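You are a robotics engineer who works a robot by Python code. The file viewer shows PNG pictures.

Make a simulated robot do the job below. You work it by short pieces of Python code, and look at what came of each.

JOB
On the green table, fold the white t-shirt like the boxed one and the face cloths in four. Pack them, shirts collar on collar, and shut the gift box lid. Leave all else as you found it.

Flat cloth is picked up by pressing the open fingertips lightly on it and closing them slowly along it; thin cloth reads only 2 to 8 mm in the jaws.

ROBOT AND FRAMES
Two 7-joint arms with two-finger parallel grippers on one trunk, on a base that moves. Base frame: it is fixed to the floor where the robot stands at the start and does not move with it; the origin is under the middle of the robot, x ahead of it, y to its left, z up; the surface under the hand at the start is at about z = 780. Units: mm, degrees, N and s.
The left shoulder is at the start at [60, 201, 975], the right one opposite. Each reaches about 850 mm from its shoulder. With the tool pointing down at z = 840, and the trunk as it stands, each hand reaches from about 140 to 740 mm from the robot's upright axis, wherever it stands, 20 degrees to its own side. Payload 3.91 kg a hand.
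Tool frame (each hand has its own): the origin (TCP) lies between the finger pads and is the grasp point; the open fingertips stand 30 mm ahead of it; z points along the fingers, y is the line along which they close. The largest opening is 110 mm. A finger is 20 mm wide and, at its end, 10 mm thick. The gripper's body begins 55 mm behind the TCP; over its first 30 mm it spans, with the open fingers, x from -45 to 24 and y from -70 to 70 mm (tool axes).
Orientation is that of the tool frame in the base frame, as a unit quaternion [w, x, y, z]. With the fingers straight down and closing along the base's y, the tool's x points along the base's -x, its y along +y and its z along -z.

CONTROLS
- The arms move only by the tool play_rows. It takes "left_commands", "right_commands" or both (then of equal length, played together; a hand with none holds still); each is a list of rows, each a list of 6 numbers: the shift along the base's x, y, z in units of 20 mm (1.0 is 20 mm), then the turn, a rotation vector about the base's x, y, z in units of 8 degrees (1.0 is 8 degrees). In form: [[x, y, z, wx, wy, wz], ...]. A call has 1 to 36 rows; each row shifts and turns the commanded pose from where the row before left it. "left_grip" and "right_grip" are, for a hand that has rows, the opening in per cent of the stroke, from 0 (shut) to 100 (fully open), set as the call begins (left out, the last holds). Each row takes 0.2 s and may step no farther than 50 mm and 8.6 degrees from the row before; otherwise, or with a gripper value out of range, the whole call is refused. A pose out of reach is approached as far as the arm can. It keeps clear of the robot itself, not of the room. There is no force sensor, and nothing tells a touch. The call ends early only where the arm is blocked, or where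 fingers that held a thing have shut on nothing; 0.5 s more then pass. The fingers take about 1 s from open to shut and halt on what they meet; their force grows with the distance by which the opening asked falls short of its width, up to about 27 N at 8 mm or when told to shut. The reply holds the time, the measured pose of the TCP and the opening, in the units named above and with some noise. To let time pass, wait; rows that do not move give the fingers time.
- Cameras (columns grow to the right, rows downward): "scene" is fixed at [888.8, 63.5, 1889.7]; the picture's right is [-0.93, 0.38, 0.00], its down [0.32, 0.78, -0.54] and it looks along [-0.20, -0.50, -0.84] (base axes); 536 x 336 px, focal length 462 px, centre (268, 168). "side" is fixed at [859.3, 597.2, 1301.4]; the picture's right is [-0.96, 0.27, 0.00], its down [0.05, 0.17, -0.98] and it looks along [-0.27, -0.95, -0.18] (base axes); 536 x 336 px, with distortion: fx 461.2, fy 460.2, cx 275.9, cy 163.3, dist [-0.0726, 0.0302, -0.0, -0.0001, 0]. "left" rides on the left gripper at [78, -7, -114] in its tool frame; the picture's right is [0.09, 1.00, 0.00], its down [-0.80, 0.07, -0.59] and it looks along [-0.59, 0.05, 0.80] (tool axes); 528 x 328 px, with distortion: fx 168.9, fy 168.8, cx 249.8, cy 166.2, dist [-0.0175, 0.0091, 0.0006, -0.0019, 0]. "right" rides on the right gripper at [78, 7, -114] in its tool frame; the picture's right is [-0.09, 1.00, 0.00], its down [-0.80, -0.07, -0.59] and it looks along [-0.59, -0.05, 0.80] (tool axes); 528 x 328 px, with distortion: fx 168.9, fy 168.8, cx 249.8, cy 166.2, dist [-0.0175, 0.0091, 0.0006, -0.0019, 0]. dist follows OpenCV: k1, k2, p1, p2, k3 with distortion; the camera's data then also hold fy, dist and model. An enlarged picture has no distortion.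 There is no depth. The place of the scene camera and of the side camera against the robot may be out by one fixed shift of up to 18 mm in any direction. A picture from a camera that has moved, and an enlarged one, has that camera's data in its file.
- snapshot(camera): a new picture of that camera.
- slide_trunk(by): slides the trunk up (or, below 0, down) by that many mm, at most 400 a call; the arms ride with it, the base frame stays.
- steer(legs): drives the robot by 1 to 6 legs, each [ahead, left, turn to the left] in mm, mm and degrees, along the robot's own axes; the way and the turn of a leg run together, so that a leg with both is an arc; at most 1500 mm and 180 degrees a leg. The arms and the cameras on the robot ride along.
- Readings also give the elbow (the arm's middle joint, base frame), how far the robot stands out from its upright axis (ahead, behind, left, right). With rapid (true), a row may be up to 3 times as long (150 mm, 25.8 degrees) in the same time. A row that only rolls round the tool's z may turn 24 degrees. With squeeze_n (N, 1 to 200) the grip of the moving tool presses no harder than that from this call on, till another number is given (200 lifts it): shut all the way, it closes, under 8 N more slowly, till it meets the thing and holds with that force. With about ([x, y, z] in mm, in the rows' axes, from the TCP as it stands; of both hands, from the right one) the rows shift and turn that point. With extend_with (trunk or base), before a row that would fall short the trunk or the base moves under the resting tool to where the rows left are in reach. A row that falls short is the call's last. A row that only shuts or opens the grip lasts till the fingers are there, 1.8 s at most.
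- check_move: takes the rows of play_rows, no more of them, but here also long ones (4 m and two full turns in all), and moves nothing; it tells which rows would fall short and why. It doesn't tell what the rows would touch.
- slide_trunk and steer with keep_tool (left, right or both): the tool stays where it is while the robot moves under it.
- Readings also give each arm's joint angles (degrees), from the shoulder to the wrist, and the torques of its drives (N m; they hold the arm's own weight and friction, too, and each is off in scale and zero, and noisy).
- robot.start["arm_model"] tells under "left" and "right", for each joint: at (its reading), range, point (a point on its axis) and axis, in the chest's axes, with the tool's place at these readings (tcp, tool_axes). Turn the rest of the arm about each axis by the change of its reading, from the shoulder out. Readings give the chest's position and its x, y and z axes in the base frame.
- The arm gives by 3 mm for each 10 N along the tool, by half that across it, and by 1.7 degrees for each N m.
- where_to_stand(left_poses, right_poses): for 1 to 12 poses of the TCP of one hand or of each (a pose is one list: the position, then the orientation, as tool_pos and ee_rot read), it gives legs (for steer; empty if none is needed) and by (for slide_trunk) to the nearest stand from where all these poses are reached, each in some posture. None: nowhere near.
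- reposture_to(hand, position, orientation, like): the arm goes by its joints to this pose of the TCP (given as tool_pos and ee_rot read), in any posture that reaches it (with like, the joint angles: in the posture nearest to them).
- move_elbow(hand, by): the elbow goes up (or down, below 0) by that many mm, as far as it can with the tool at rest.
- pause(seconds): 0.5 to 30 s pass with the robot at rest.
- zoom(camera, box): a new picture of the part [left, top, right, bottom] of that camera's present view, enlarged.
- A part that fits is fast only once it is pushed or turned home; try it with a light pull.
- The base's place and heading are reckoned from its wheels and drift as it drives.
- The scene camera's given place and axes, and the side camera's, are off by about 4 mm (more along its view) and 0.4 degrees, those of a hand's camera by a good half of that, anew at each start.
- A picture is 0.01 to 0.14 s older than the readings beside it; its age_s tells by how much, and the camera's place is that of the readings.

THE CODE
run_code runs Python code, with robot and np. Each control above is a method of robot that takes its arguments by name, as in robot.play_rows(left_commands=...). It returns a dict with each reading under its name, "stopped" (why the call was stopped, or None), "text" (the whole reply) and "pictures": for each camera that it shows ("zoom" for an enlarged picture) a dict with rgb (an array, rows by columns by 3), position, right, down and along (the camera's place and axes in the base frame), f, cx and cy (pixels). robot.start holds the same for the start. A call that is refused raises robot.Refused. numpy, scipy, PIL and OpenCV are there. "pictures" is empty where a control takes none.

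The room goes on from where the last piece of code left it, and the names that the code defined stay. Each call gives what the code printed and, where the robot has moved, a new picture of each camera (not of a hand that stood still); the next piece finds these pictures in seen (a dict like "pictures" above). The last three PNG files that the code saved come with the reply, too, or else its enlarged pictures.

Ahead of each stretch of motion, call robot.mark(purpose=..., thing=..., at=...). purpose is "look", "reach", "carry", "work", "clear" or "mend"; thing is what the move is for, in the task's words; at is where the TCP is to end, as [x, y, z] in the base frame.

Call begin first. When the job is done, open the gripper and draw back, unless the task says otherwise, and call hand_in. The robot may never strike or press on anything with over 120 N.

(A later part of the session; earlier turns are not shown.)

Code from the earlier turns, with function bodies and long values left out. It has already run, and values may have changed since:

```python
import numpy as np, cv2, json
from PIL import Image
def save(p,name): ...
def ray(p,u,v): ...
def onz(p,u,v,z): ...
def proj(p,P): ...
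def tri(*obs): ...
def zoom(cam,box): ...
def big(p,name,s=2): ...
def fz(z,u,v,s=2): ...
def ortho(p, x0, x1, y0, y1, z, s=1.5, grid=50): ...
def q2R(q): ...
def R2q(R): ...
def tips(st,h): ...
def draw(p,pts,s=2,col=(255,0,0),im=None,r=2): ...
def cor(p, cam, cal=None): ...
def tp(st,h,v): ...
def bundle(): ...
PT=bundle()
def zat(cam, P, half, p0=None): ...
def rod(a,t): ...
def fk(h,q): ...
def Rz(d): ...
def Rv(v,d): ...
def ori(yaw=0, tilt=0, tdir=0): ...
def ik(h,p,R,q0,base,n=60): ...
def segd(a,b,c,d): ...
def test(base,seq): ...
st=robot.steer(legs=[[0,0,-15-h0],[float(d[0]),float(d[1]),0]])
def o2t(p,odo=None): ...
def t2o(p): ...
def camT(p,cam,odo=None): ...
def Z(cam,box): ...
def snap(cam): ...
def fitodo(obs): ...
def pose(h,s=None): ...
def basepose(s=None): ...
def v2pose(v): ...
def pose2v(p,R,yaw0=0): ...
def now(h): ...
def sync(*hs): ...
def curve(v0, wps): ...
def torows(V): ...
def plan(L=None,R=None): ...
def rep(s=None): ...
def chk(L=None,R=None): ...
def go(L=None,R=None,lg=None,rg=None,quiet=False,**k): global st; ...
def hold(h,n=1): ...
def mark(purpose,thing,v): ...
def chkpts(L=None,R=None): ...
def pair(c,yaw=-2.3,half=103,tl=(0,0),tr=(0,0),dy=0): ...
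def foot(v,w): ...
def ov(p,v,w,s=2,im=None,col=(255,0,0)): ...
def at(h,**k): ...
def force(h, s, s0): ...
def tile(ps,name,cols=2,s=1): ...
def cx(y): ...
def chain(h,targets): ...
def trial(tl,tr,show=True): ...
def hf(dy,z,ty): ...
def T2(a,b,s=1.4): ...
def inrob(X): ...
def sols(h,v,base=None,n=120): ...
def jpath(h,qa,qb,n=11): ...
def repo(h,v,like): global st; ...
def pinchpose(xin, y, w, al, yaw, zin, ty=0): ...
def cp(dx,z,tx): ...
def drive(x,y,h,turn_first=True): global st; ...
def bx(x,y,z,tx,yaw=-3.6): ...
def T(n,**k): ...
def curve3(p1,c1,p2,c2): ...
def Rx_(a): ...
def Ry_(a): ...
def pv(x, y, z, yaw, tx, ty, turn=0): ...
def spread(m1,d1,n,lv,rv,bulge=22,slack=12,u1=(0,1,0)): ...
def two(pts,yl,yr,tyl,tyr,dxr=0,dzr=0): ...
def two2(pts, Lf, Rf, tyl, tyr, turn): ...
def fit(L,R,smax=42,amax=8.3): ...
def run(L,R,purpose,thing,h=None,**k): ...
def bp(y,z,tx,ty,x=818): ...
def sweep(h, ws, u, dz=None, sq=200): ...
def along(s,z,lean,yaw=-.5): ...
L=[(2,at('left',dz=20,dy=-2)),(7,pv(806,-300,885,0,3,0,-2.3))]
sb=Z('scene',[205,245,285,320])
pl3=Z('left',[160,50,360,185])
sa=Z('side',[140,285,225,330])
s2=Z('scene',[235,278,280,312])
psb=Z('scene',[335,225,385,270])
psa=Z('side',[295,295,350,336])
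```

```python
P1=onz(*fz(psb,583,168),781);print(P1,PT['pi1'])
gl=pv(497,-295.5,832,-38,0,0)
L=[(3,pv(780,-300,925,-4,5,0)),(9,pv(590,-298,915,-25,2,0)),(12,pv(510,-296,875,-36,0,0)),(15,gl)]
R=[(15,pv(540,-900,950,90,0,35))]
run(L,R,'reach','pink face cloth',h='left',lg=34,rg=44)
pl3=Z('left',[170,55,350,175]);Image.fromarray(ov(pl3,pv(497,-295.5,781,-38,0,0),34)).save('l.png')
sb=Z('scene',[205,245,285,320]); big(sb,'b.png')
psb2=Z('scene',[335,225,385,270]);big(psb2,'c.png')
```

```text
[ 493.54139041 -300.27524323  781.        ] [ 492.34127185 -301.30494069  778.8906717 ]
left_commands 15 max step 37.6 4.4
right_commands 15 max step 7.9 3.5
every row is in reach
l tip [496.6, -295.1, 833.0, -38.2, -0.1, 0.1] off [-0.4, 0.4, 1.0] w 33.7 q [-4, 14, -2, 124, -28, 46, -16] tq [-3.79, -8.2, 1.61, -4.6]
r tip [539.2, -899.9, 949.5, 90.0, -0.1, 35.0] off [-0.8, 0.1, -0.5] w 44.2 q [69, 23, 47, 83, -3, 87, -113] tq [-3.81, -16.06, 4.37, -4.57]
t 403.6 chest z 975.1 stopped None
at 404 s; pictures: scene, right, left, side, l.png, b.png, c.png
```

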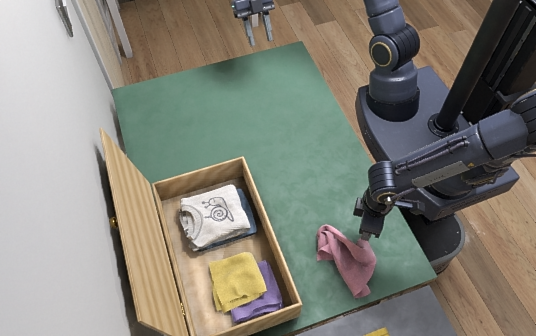

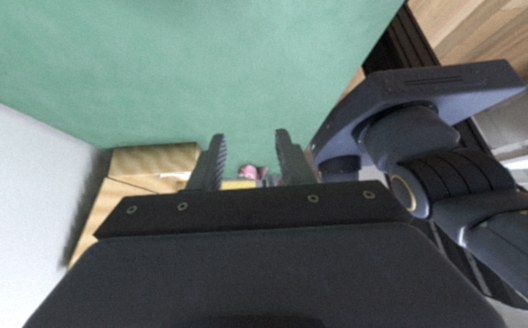

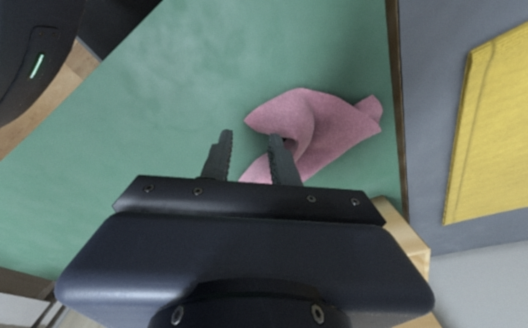

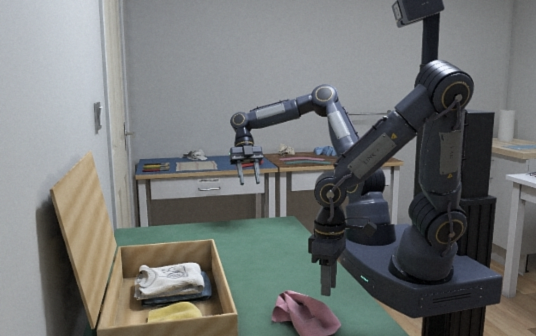

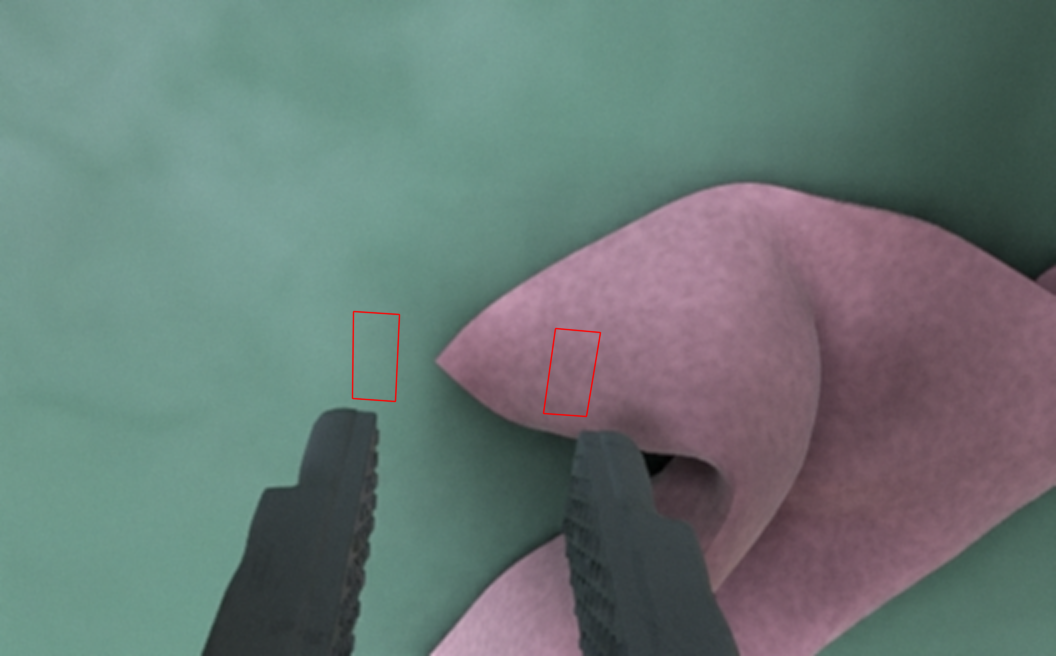

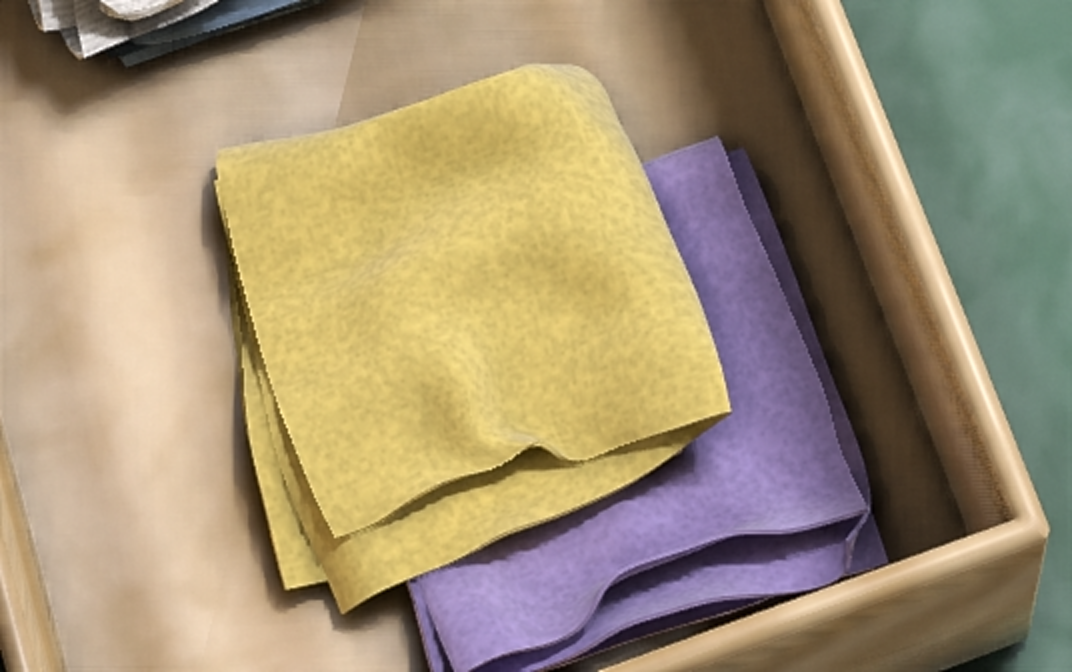

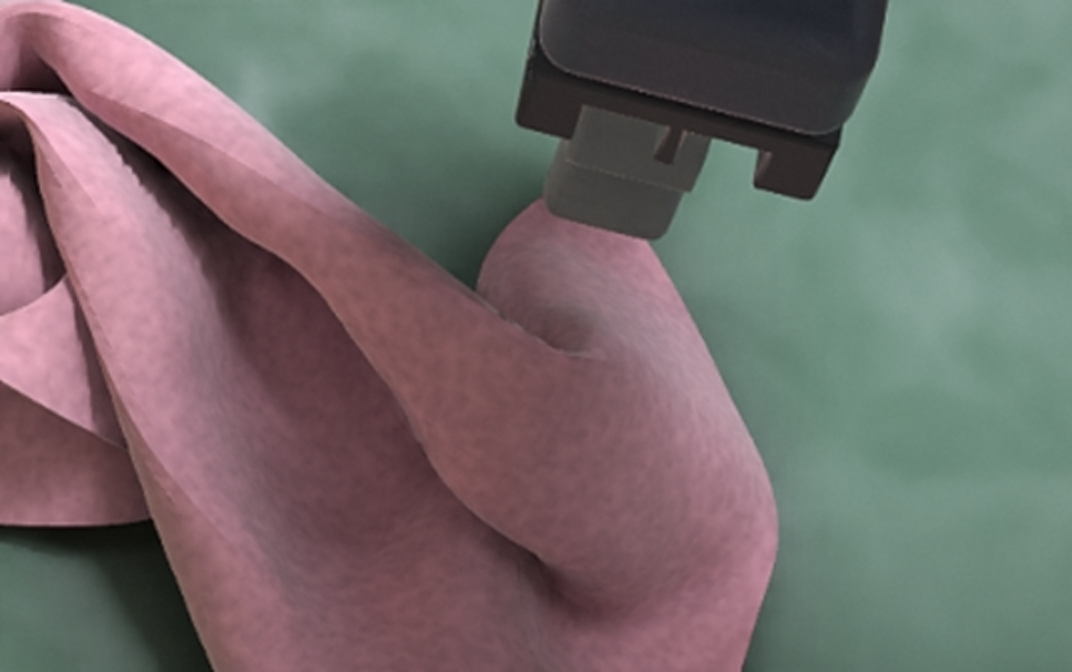

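```python
import inspect
sc=snap('scene'); sd=snap('side'); lf=snap('left')
big(sc,'a.png'); 
Image.fromarray(ov(lf,np.array([497,-295.5,780,-38,0,0.]),34)).save('b.png')
Image.fromarray(ortho(sc,340,760,-560,-120,782,s=2)).save('c.png')
```

```text
at 404 s; pictures: a.png, b.png, c.png
```

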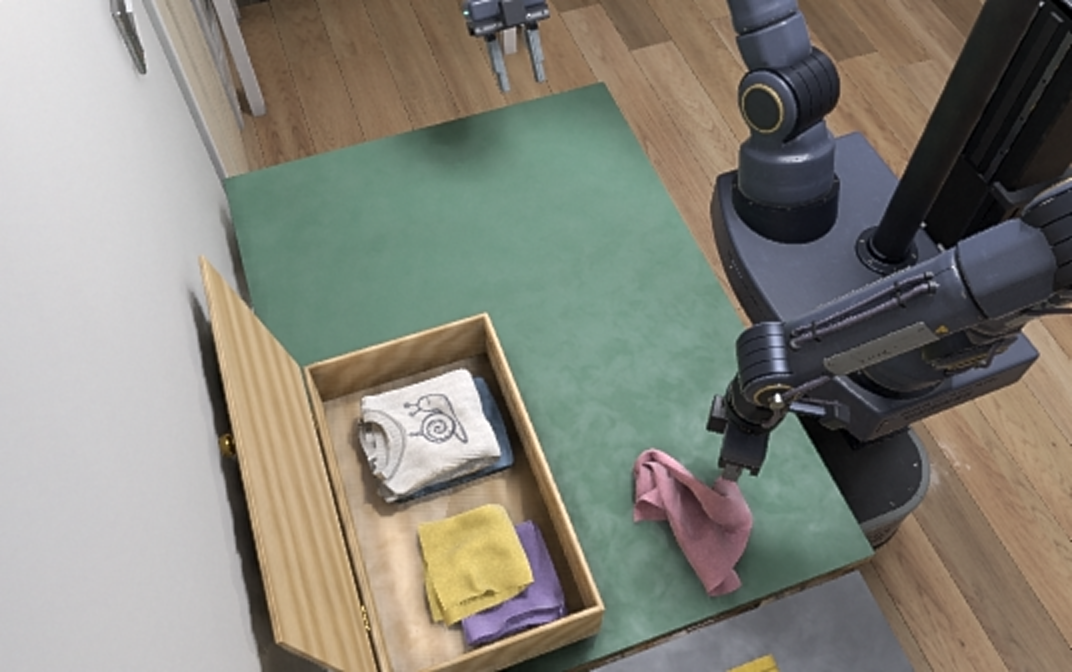

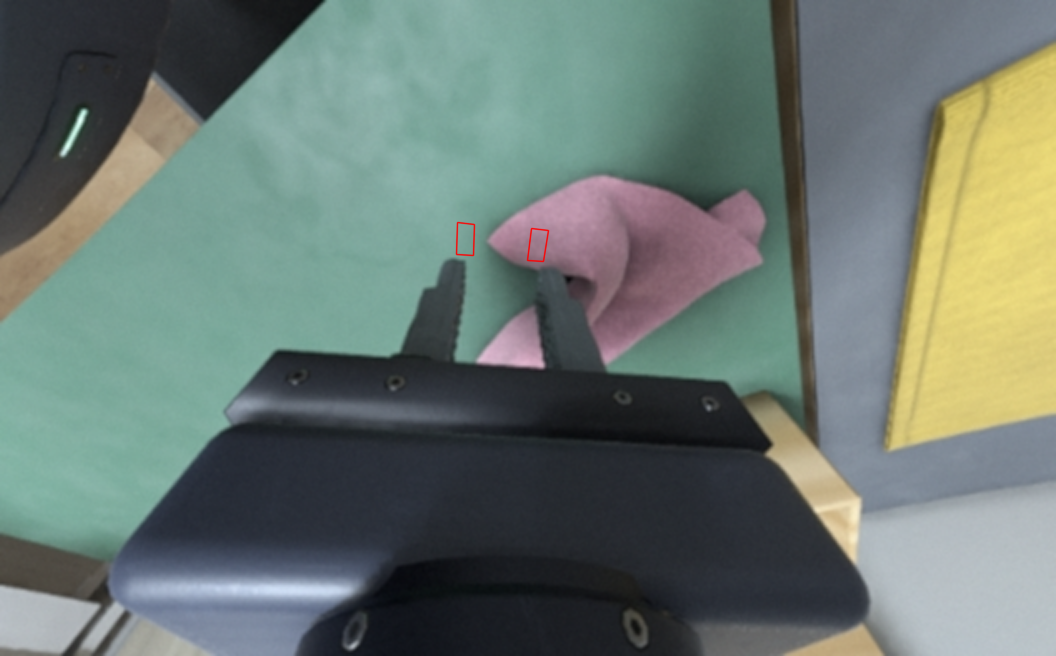

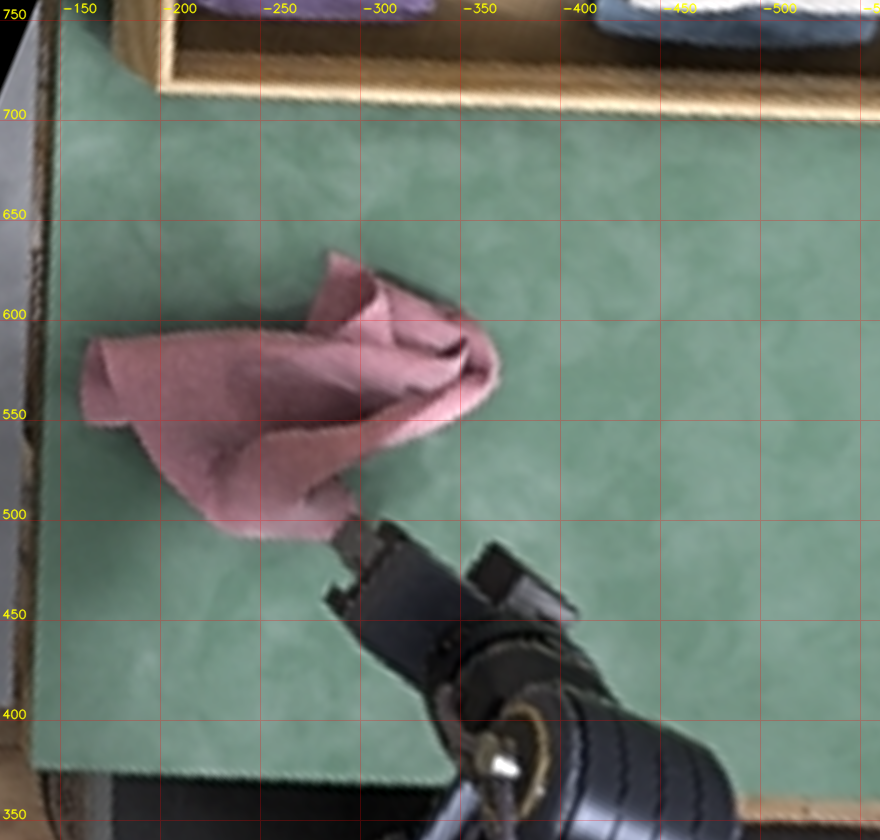

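```python
s0=st
v=at('left',z=778.2)
mark('reach','pink face cloth',v)
go([(1,at('left',z=806)),(2,at('left',z=787)),(3,v)])
print(force('left',st,s0))
go(hold('left'),lg=0,squeeze_n=7.8)
big(snap('left'),'a.png')
```

```text
l tip [496.2, -295.4, 781.2, -38.2, 0.1, 0.3] off [-0.8, 0.1, 3.0] w 33.7 q [-3, 22, -5, 127, -34, 35, -11] tq [-3.43, -8.25, 0.27, -1.44]
r tip [539.5, -900.3, 949.3, 90.0, -0.1, 35.1] off [-0.5, -0.3, -0.7] w 44.2 q [69, 23, 47, 83, -3, 87, -113] tq [-4.09, -15.32, 3.99, -4.87]
t 404.7 chest z 975.2 stopped None
[ 6.1 -1.4 -2.2]
l tip [496.6, -294.9, 781.3, -37.9, 0.1, 0.3] off [-0.4, 0.6, 3.1] w 2.0 q [-3, 22, -5, 127, -34, 35, -11] tq [-3.04, -7.11, 0.79, -2.1]
r tip [539.5, -900.3, 949.5, 90.0, -0.1, 35.0] off [-0.5, -0.3, -0.5] w 44.2 q [69, 23, 47, 83, -3, 87, -113] tq [-3.86, -15.2, 4.16, -4.55]
t 407.0 chest z 975.2 stopped None
at 407 s; pictures: scene, left, side, a.png
```

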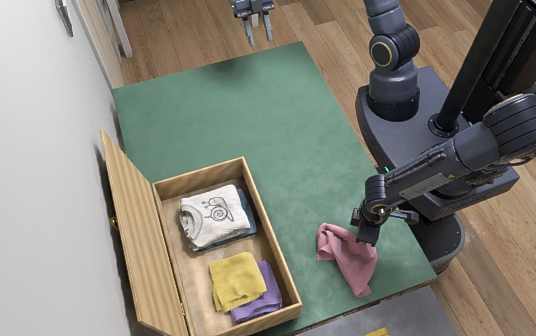

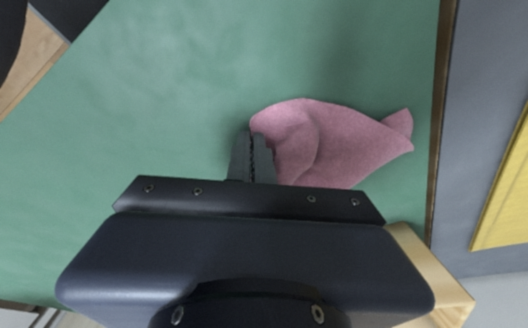

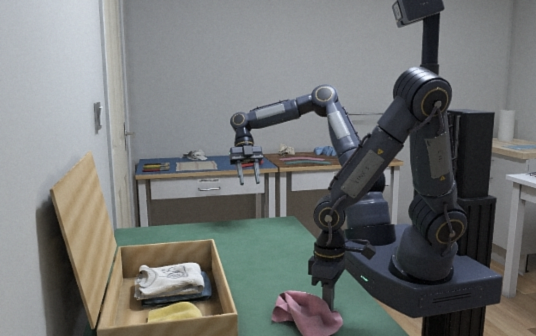

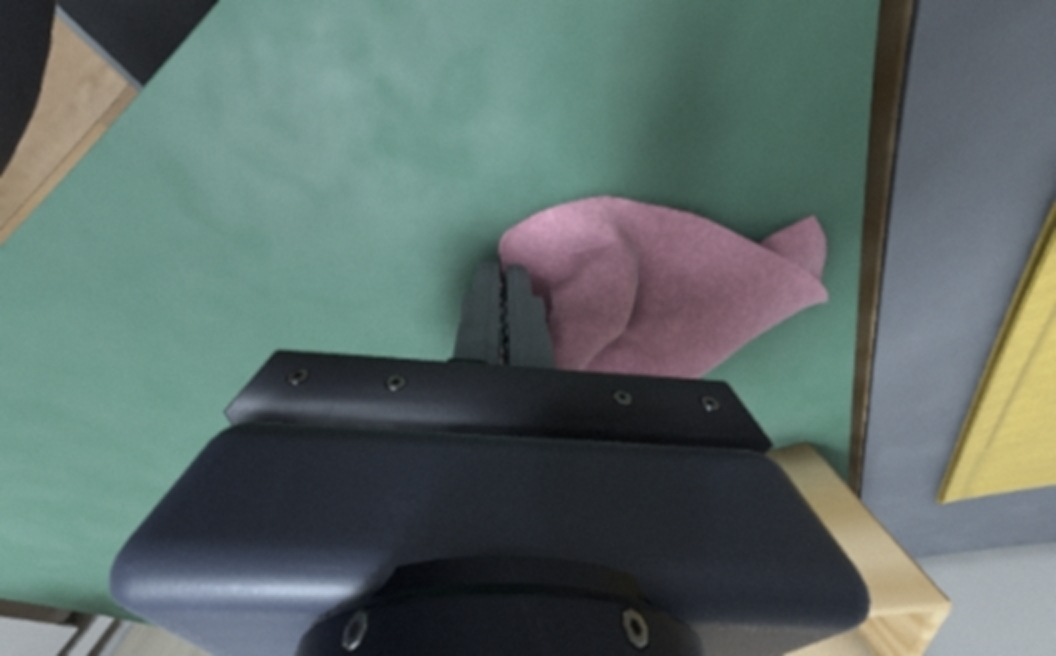

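```python
L=[(3,pv(503,-292,850,-40,0,0)),(7,pv(525,-310,990,-50,0,0)),(12,pv(550,-450,1110,-70,0,0)),(18,pv(570,-640,1140,-90,0,0))]
run(L,None,'carry','pink face cloth',h='left',squeeze_n=200)
robot.pause(seconds=1.0)
pa=Z('side',[215,130,315,280]); pb=Z('scene',[240,40,350,175])
big(pa,'a.png');big(pb,'b.png')
```

```text
left_commands 19 max step 39.7 4.0
every row is in reach
l tip [569.3, -640.7, 1141.5, -89.9, 0.1, -0.2] off [-0.7, -0.7, 1.5] w 2.0 q [-50, 50, 1, 29, -15, 115, -43] tq [-4.91, -16.9, 0.34, -5.7]
r tip [539.9, -900.3, 949.7, 90.0, -0.1, 35.0] off [-0.1, -0.3, -0.3] w 44.2 q [69, 23, 47, 83, -3, 88, -113] tq [-3.17, -15.11, 4.13, -4.29]
t 411.7 chest z 973.9 stopped None
at 413 s; pictures: scene, left, side, a.png, b.png
```

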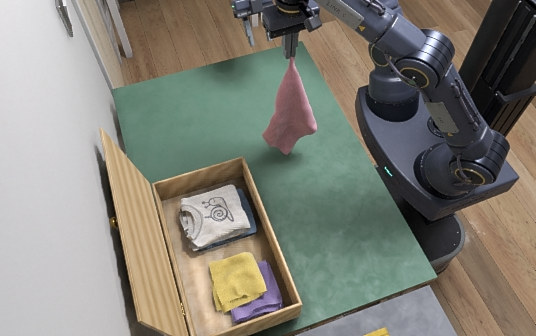

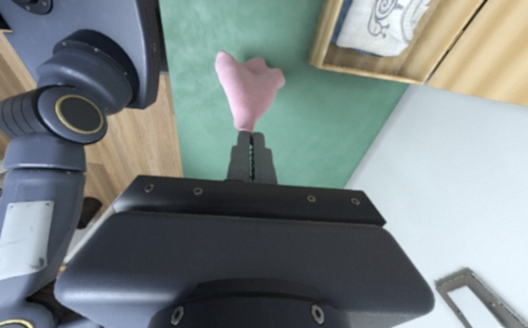

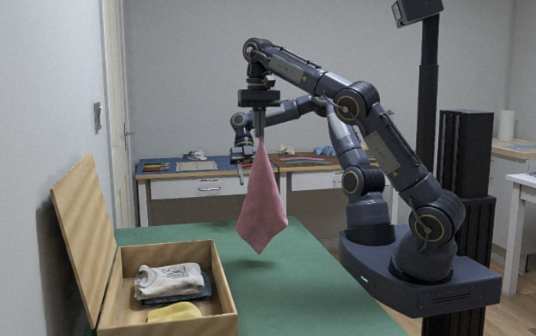

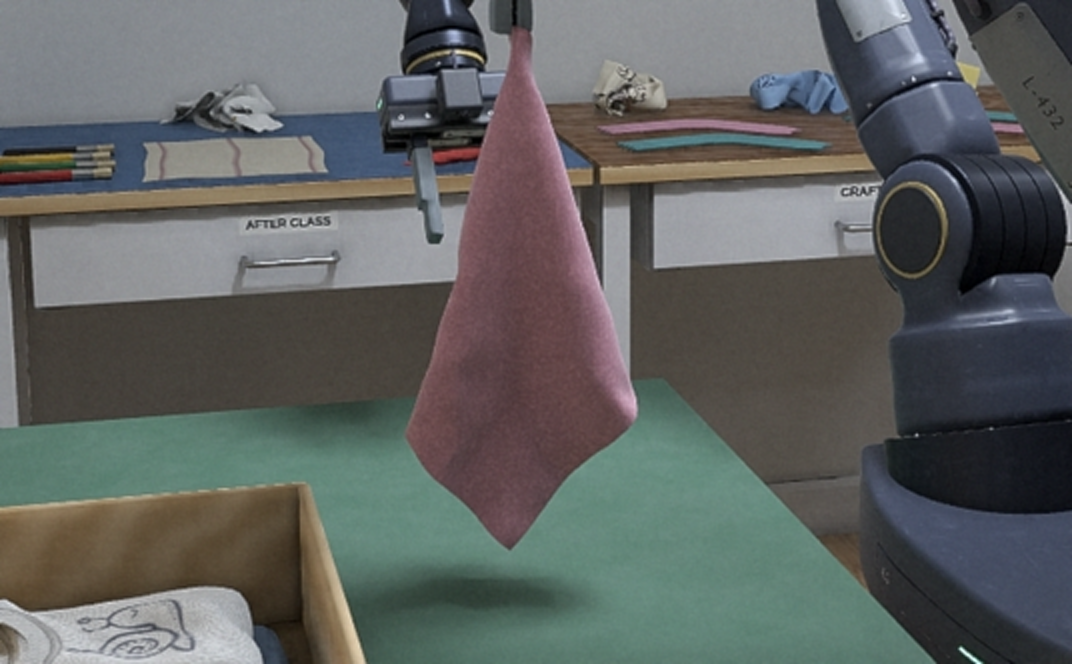

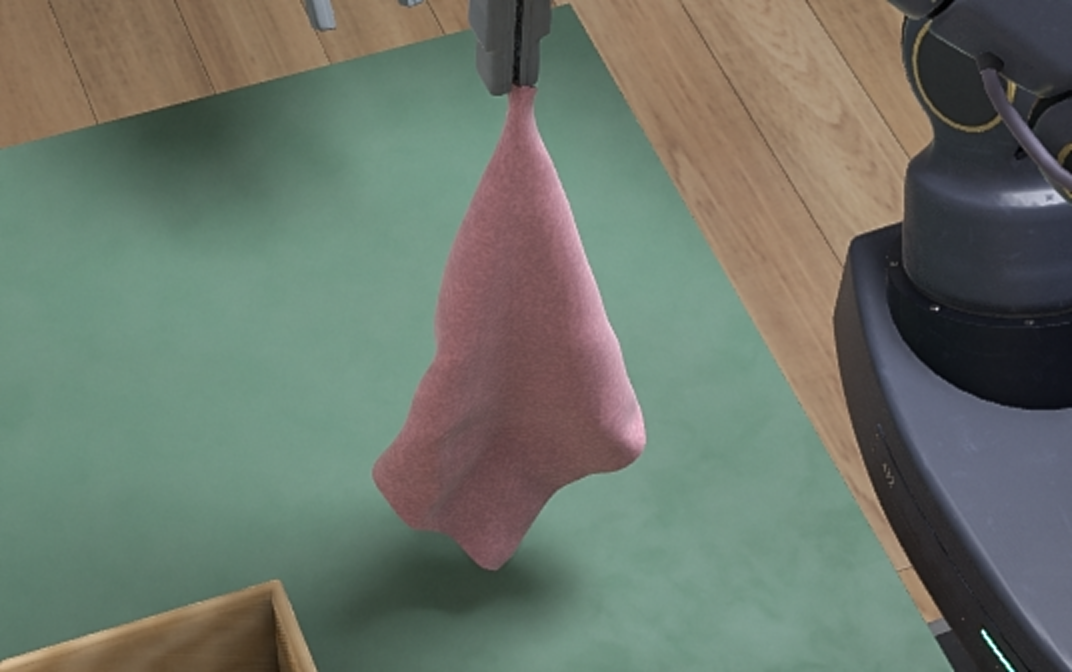

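```python
pr=snap('right'); pl=snap('left')
big(pr,'a.png')
pr2=Z('right',[180,20,340,150]); big(pr2,'b.png')
pl2=Z('left',[195,35,305,140]); big(pl2,'c.png')
```

```text
at 415 s; pictures: a.png, b.png, c.png
```

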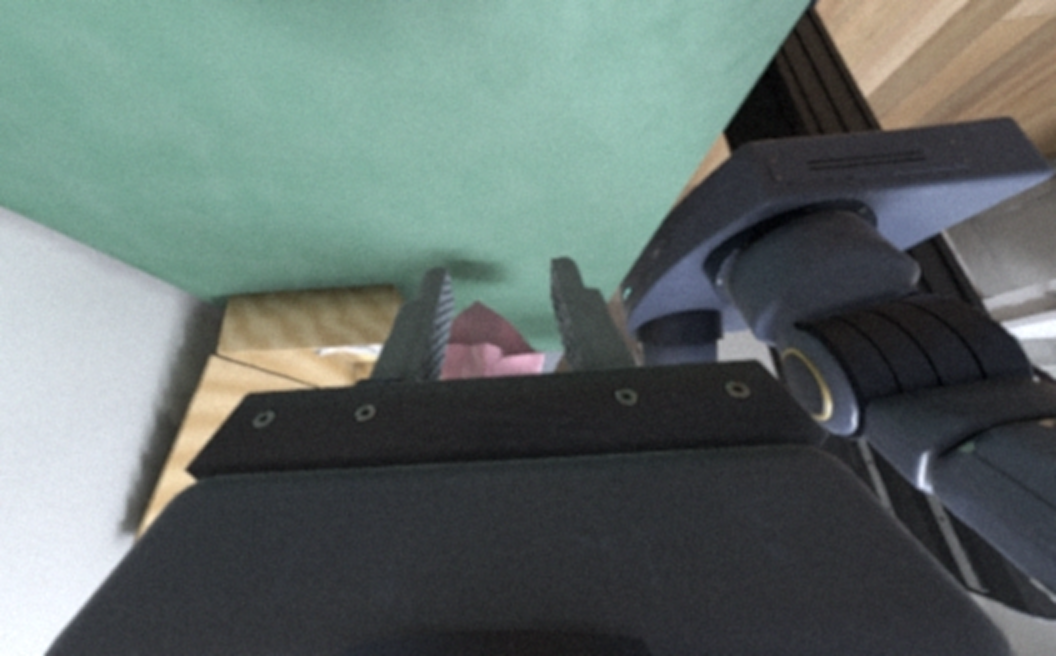

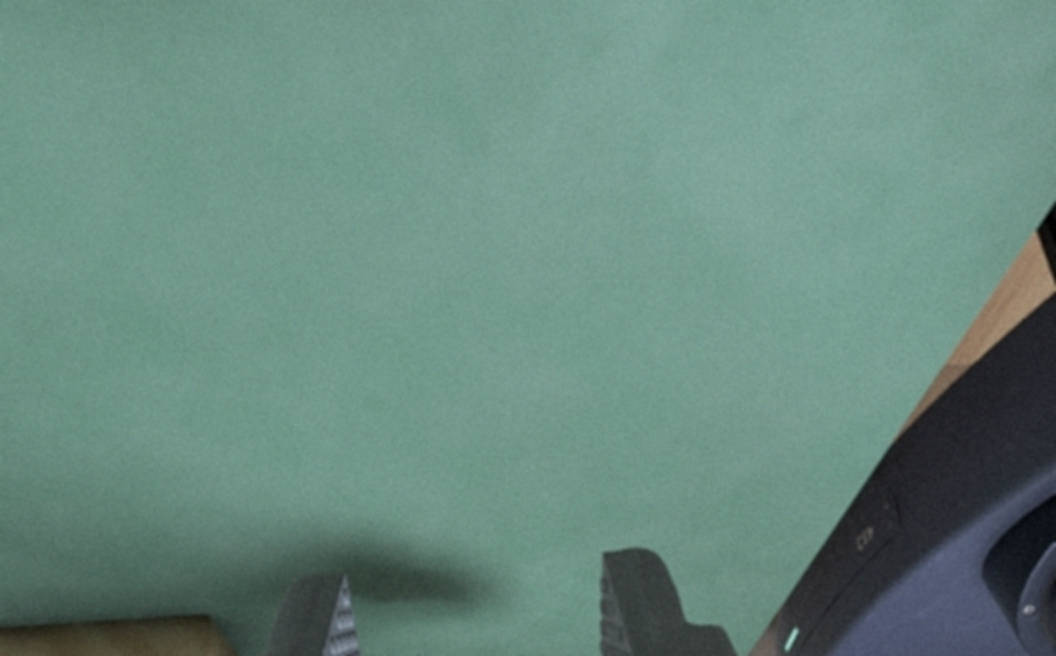

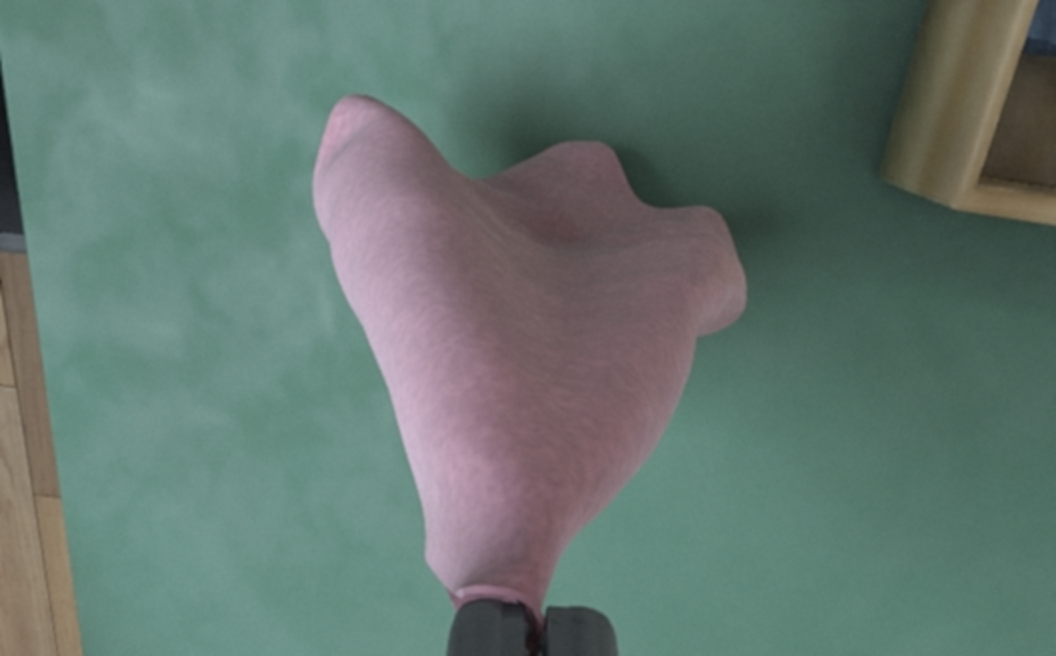

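```python
pr2=Z('right',[210,140,290,195]); big(pr2,'b.png')
# geometry of the visible bulges
T('bottom',pa=(510,548),pb=(493,570))
T('near bulge',pa=(636,412),pb=(643,445),pl2=(352,98))
T('far bulge',pa=(406,436),pb=(373,474),pl2=(715,212))
```

```text
bottom [586.0, -592.0, 815.0] [1.1, 1.1]
near bulge [507.0, -581.0, 902.0] [2.7, 1.4, 3.3]
far bulge [641.0, -613.0, 891.0] [6.8, 13.2, 16.6]
at 415 s; pictures: b.png
```

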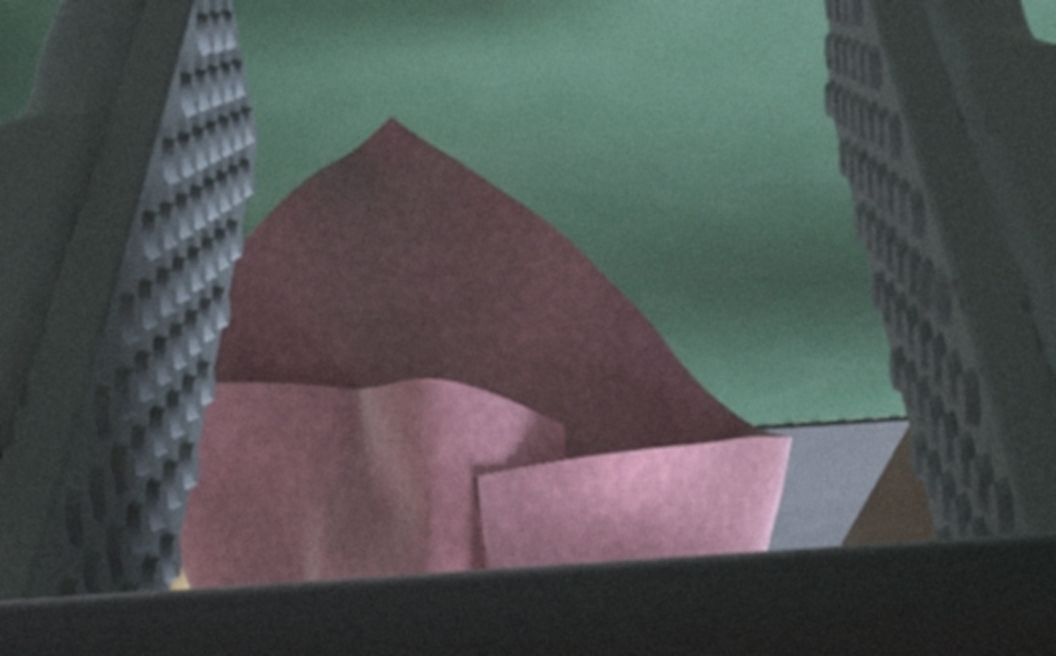

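```python
prA=pr2
R=[(4,pv(552,-850,935,90,0,57)),(8,pv(560,-790,922,90,0,75))]
run(None,R,'reach','pink face cloth second corner')
pr=snap('right'); big(pr,'a.png')
pr2=Z('right',[170,40,350,195]); big(pr2,'b.png')
```

```text
right_commands 8 max step 18.5 6.4
every row is in reach
l tip [569.3, -640.7, 1141.4, -89.9, 0.2, -0.2] off [-0.7, -0.7, 1.4] w 2.0 q [-50, 50, 1, 30, -15, 115, -43] tq [-4.82, -16.57, 0.49, -5.93]
r tip [559.6, -790.2, 921.8, 89.9, 0.1, 75.3] off [-0.4, -0.2, -0.2] w 44.2 q [70, 44, 51, 90, 18, 84, -117] tq [-3.77, -17.29, 5.92, -2.37]
t 417.1 chest z 973.9 stopped None
at 417 s; pictures: scene, right, side, a.png, b.png
```

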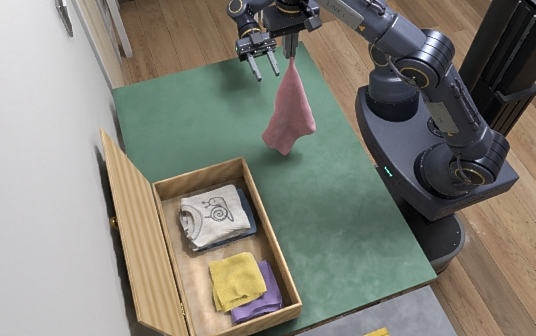

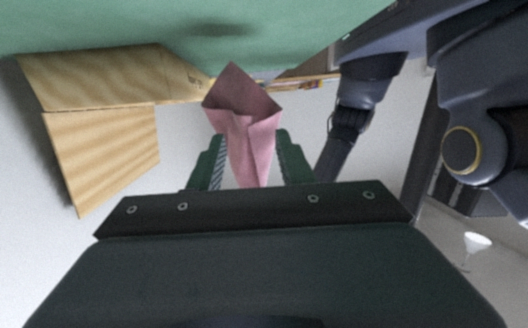

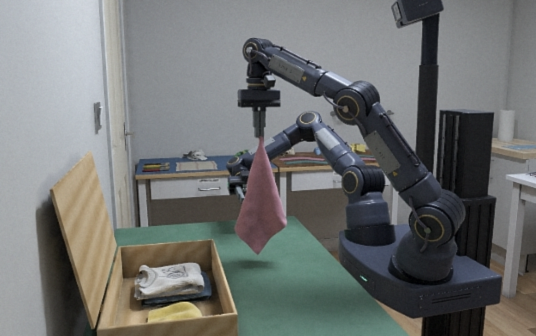

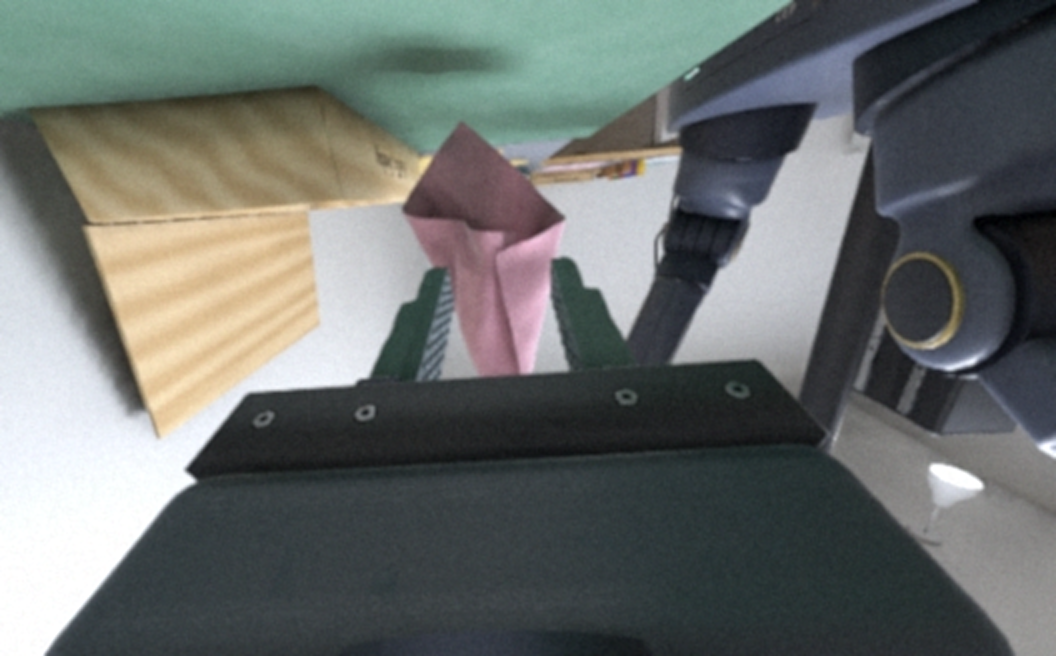

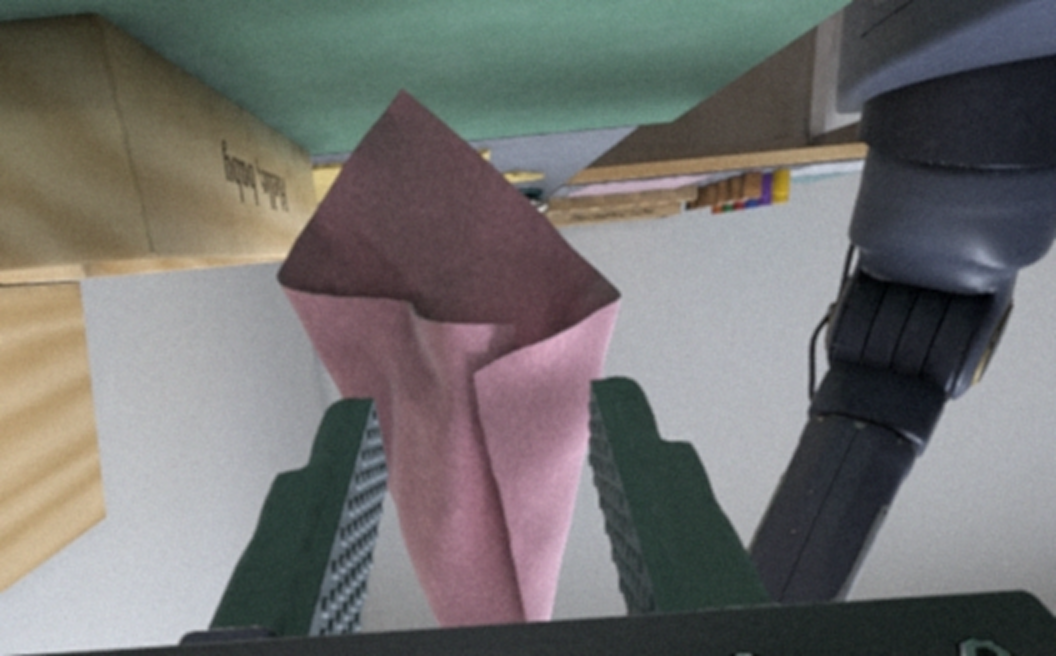

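```python
prB=pr2
Co=T('outer corner',prA=(478,476),prB=(474,373))
Ci=T('inner corner',prA=(564,425),prB=(514,324))
T('bottom',prA=(391,119),prB=(403,90))
T('near bulge',prA=(791,437),prB=(620,296))
T('inner dip',prA=(360,388),prB=(415,312))
print('outer edge')
eo=curve3('prA' and prA,[(478,476),(520,467),(570,458),(620,451),(680,444),(740,437),(790,437)],prB,[(474,373),(500,356),(530,344),(560,334),(585,320),(605,305),(620,296)])
print('inner edge')
ei=curve3(prA,[(564,425),(520,402),(480,386),(430,378),(390,383),(360,388),(300,385),(225,382)],prB,[(514,324),(470,323),(435,321),(418,316),(410,303),(380,298),(330,294),(285,286)])
print(np.linalg.norm(Co-np.array([569.3,-640.7,1141.4])),np.linalg.norm(Ci-np.array([569.3,-640.7,1141.4])))
```

```text
outer corner [564.0, -671.0, 927.0] [1.4, 1.4]
inner corner [548.0, -650.0, 913.0] [1.2, 1.2]
bottom [587.0, -600.0, 820.0] [1.4, 1.4]
near bulge [500.0, -610.0, 908.0] [1.1, 1.1]
inner dip [587.0, -659.0, 905.0] [0.1, 0.1]
outer edge
[ 563. -668.  927.] 0.0
[ 556. -661.  924.] 0.0
[ 546. -656.  921.] 0.1
[ 536. -652.  919.] 0.1
[ 524. -642.  916.] 0.1
[ 511. -625.  911.] 0.0
[ 500. -610.  908.] 2.1
inner edge
[ 548. -650.  913.] 2.3
[ 555. -664.  911.] 0.2
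[ 562. -672.  910.] 0.1
[ 571. -675.  908.] 0.0
[ 579. -670.  908.] 0.1
[ 587. -659.  905.] 0.0
[ 601. -647.  899.] 0.1
[ 617. -644.  897.] 0.1
216.16450780464658 229.64400183018728
at 417 s; pictures: none, as the robot has not moved
```

```python
L=[(8,pv(570,-640,1140,-125,0,0))]
R=[(8,pv(533,-715,936,90,0,75))]
run(L,R,'reach','pink face cloth second corner',rg=50)
robot.pause(seconds=1.0)
prC=Z('right',[160,40,340,195]); big(prC,'a.png')
plC=Z('left',[185,25,315,140]); big(plC,'b.png')
pbC=Z('scene',[240,40,350,175]); big(pbC,'c.png')
paC=Z('side',[215,130,315,280])
```

```text
left_commands 8 max step 0.0 5.7
right_commands 8 max step 13.1 0.0
every row is in reach
l tip [569.2, -640.6, 1141.6, -124.8, 0.1, 0.1] off [-0.8, -0.6, 1.6] w 2.0 q [-51, 51, 0, 29, -14, 115, -78] tq [-4.85, -17.07, 0.47, -5.82]
r tip [532.3, -715.9, 935.7, 89.8, 0.1, 75.4] off [-0.7, -0.9, -0.3] w 50.0 q [72, 38, 55, 105, 23, 73, -119] tq [-3.89, -14.38, 5.19, -2.42]
t 419.6 chest z 973.9 stopped None
at 421 s; pictures: scene, right, left, side, a.png, b.png, c.png
```

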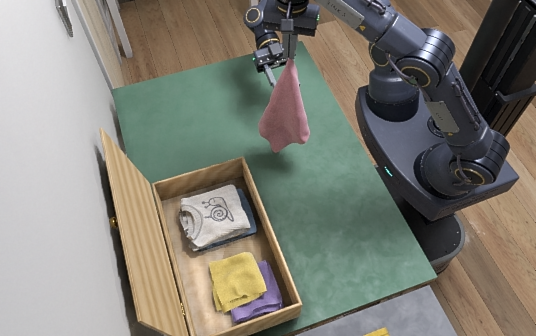

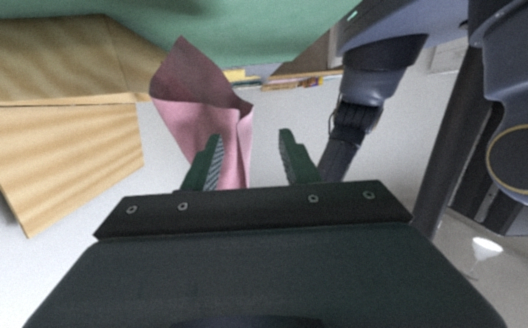

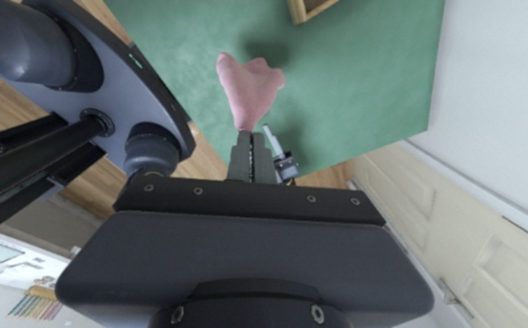

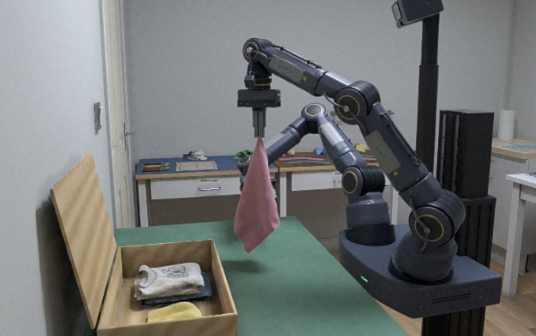

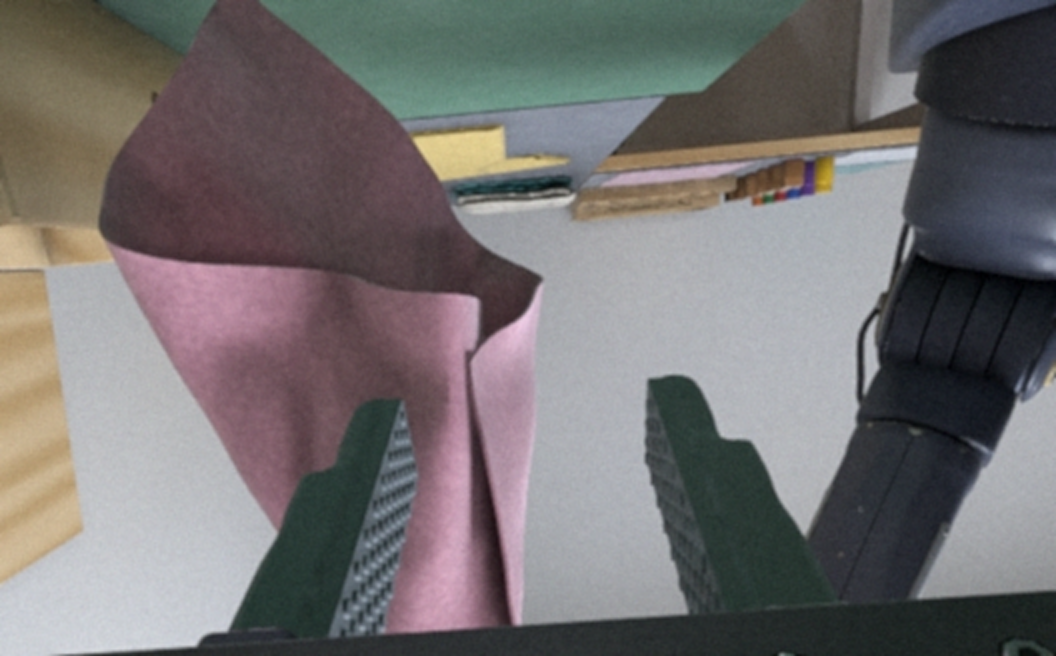

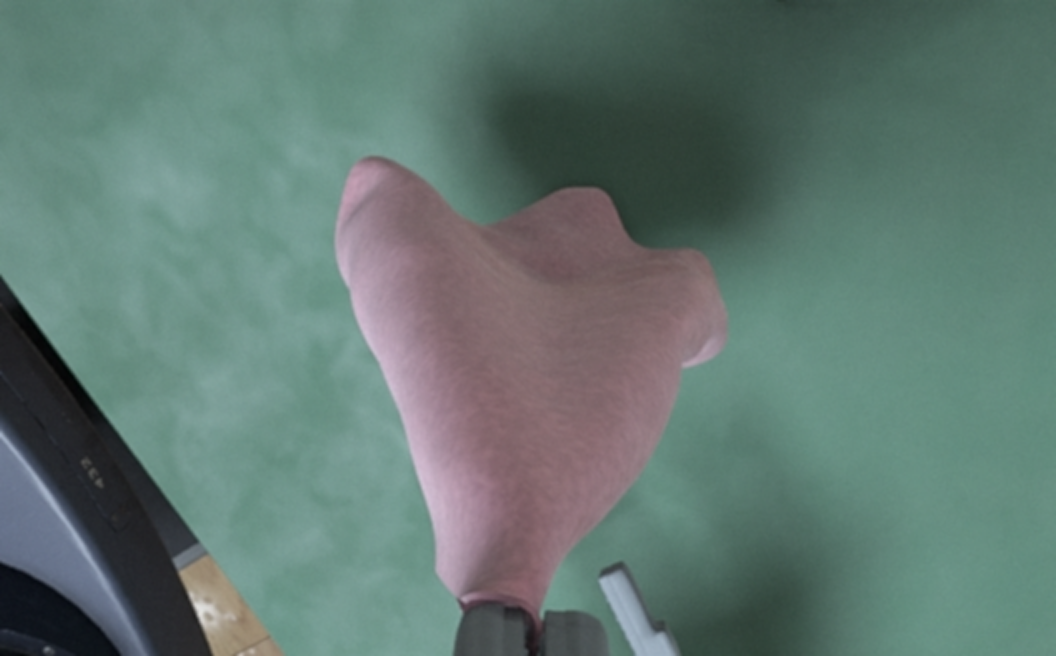

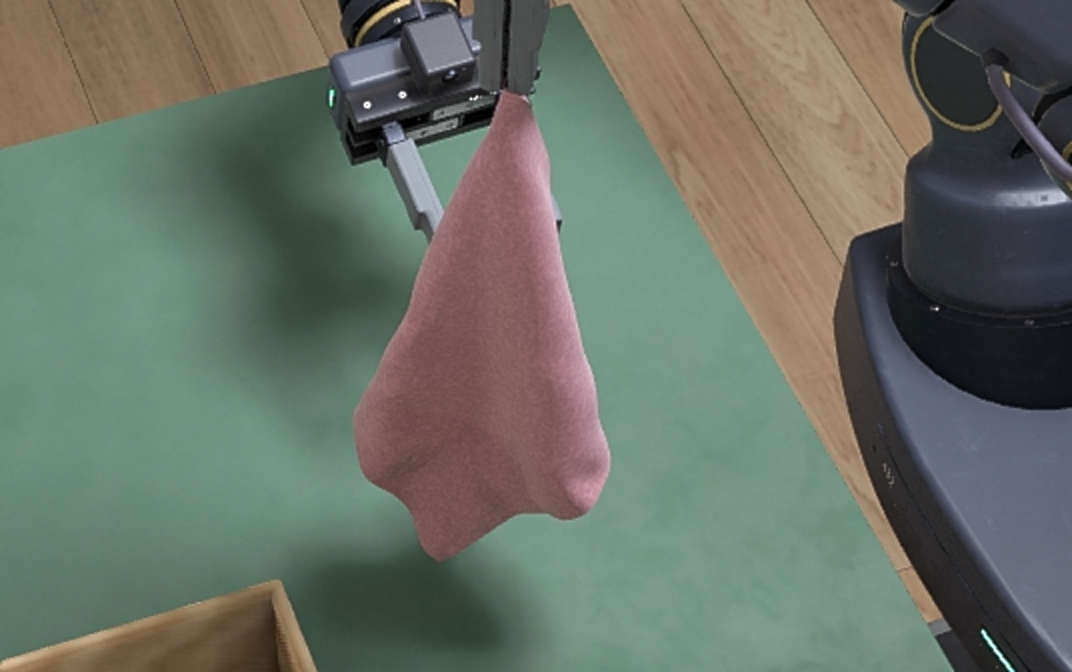

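```python
c0=np.array([569.3,-640.7,0])
rot=lambda P,a:(Rz(a)@(np.array(P)-c0))+c0
im=cv2.resize(prC['rgb'],None,fx=2,fy=2,interpolation=cv2.INTER_CUBIC)
for P in list(eo)+[Co]:
    q=(proj(prC,rot(P,-35))+.5)*2-.5; cv2.circle(im,tuple(np.round(q).astype(int)),3,(255,0,0),-1); print(rot(P,-35).round(),q.round())
for P in list(ei):
    q=(proj(prC,rot(P,-35))+.5)*2-.5; cv2.circle(im,tuple(np.round(q).astype(int)),3,(0,0,255),-1); print(rot(P,-35).round(),q.round())
Image.fromarray(im).save('a.png')
o,d=ray(*fz(prC,470,352))
for y in(-680,-670,-660,-650,-640):
    P=o+d*(y-o[1])/d[1];print(P.round(1),np.linalg.norm(P-[569.2,-640.6,1141.6]).round(1))
big(Z('right',[215,95,275,190]),'b.png')
```

```text
[ 549. -660.  927.] [470. 357.]
[ 547. -649.  924.] [479. 341.]
[ 541. -640.  921.] [497. 328.]
[ 536. -631.  919.] [515. 318.]
[ 532. -616.  916.] [529. 304.]
[ 530. -595.  911.] [532. 285.]
[ 530. -576.  908.] [532. 275.]
[ 548. -663.  927.] [472. 361.]
[ 547. -636.  913.] [478. 301.]
[ 544. -651.  911.] [481. 297.]
[ 546. -662.  910.] [473. 295.]
[ 551. -669.  908.] [449. 293.]
[ 561. -670.  908.] [413. 292.]
[ 573. -666.  905.] [369. 285.]
[ 592. -663.  899.] [300. 269.]
[ 606. -671.  897.] [235. 265.]
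[ 546.4 -680.   922.9] 223.4
[ 547.4 -670.   924.1] 220.6
[ 548.5 -660.   925.3] 218.2
[ 549.6 -650.   926.4] 216.3
[ 550.6 -640.   927.6] 214.8
at 421 s; pictures: a.png, b.png
```

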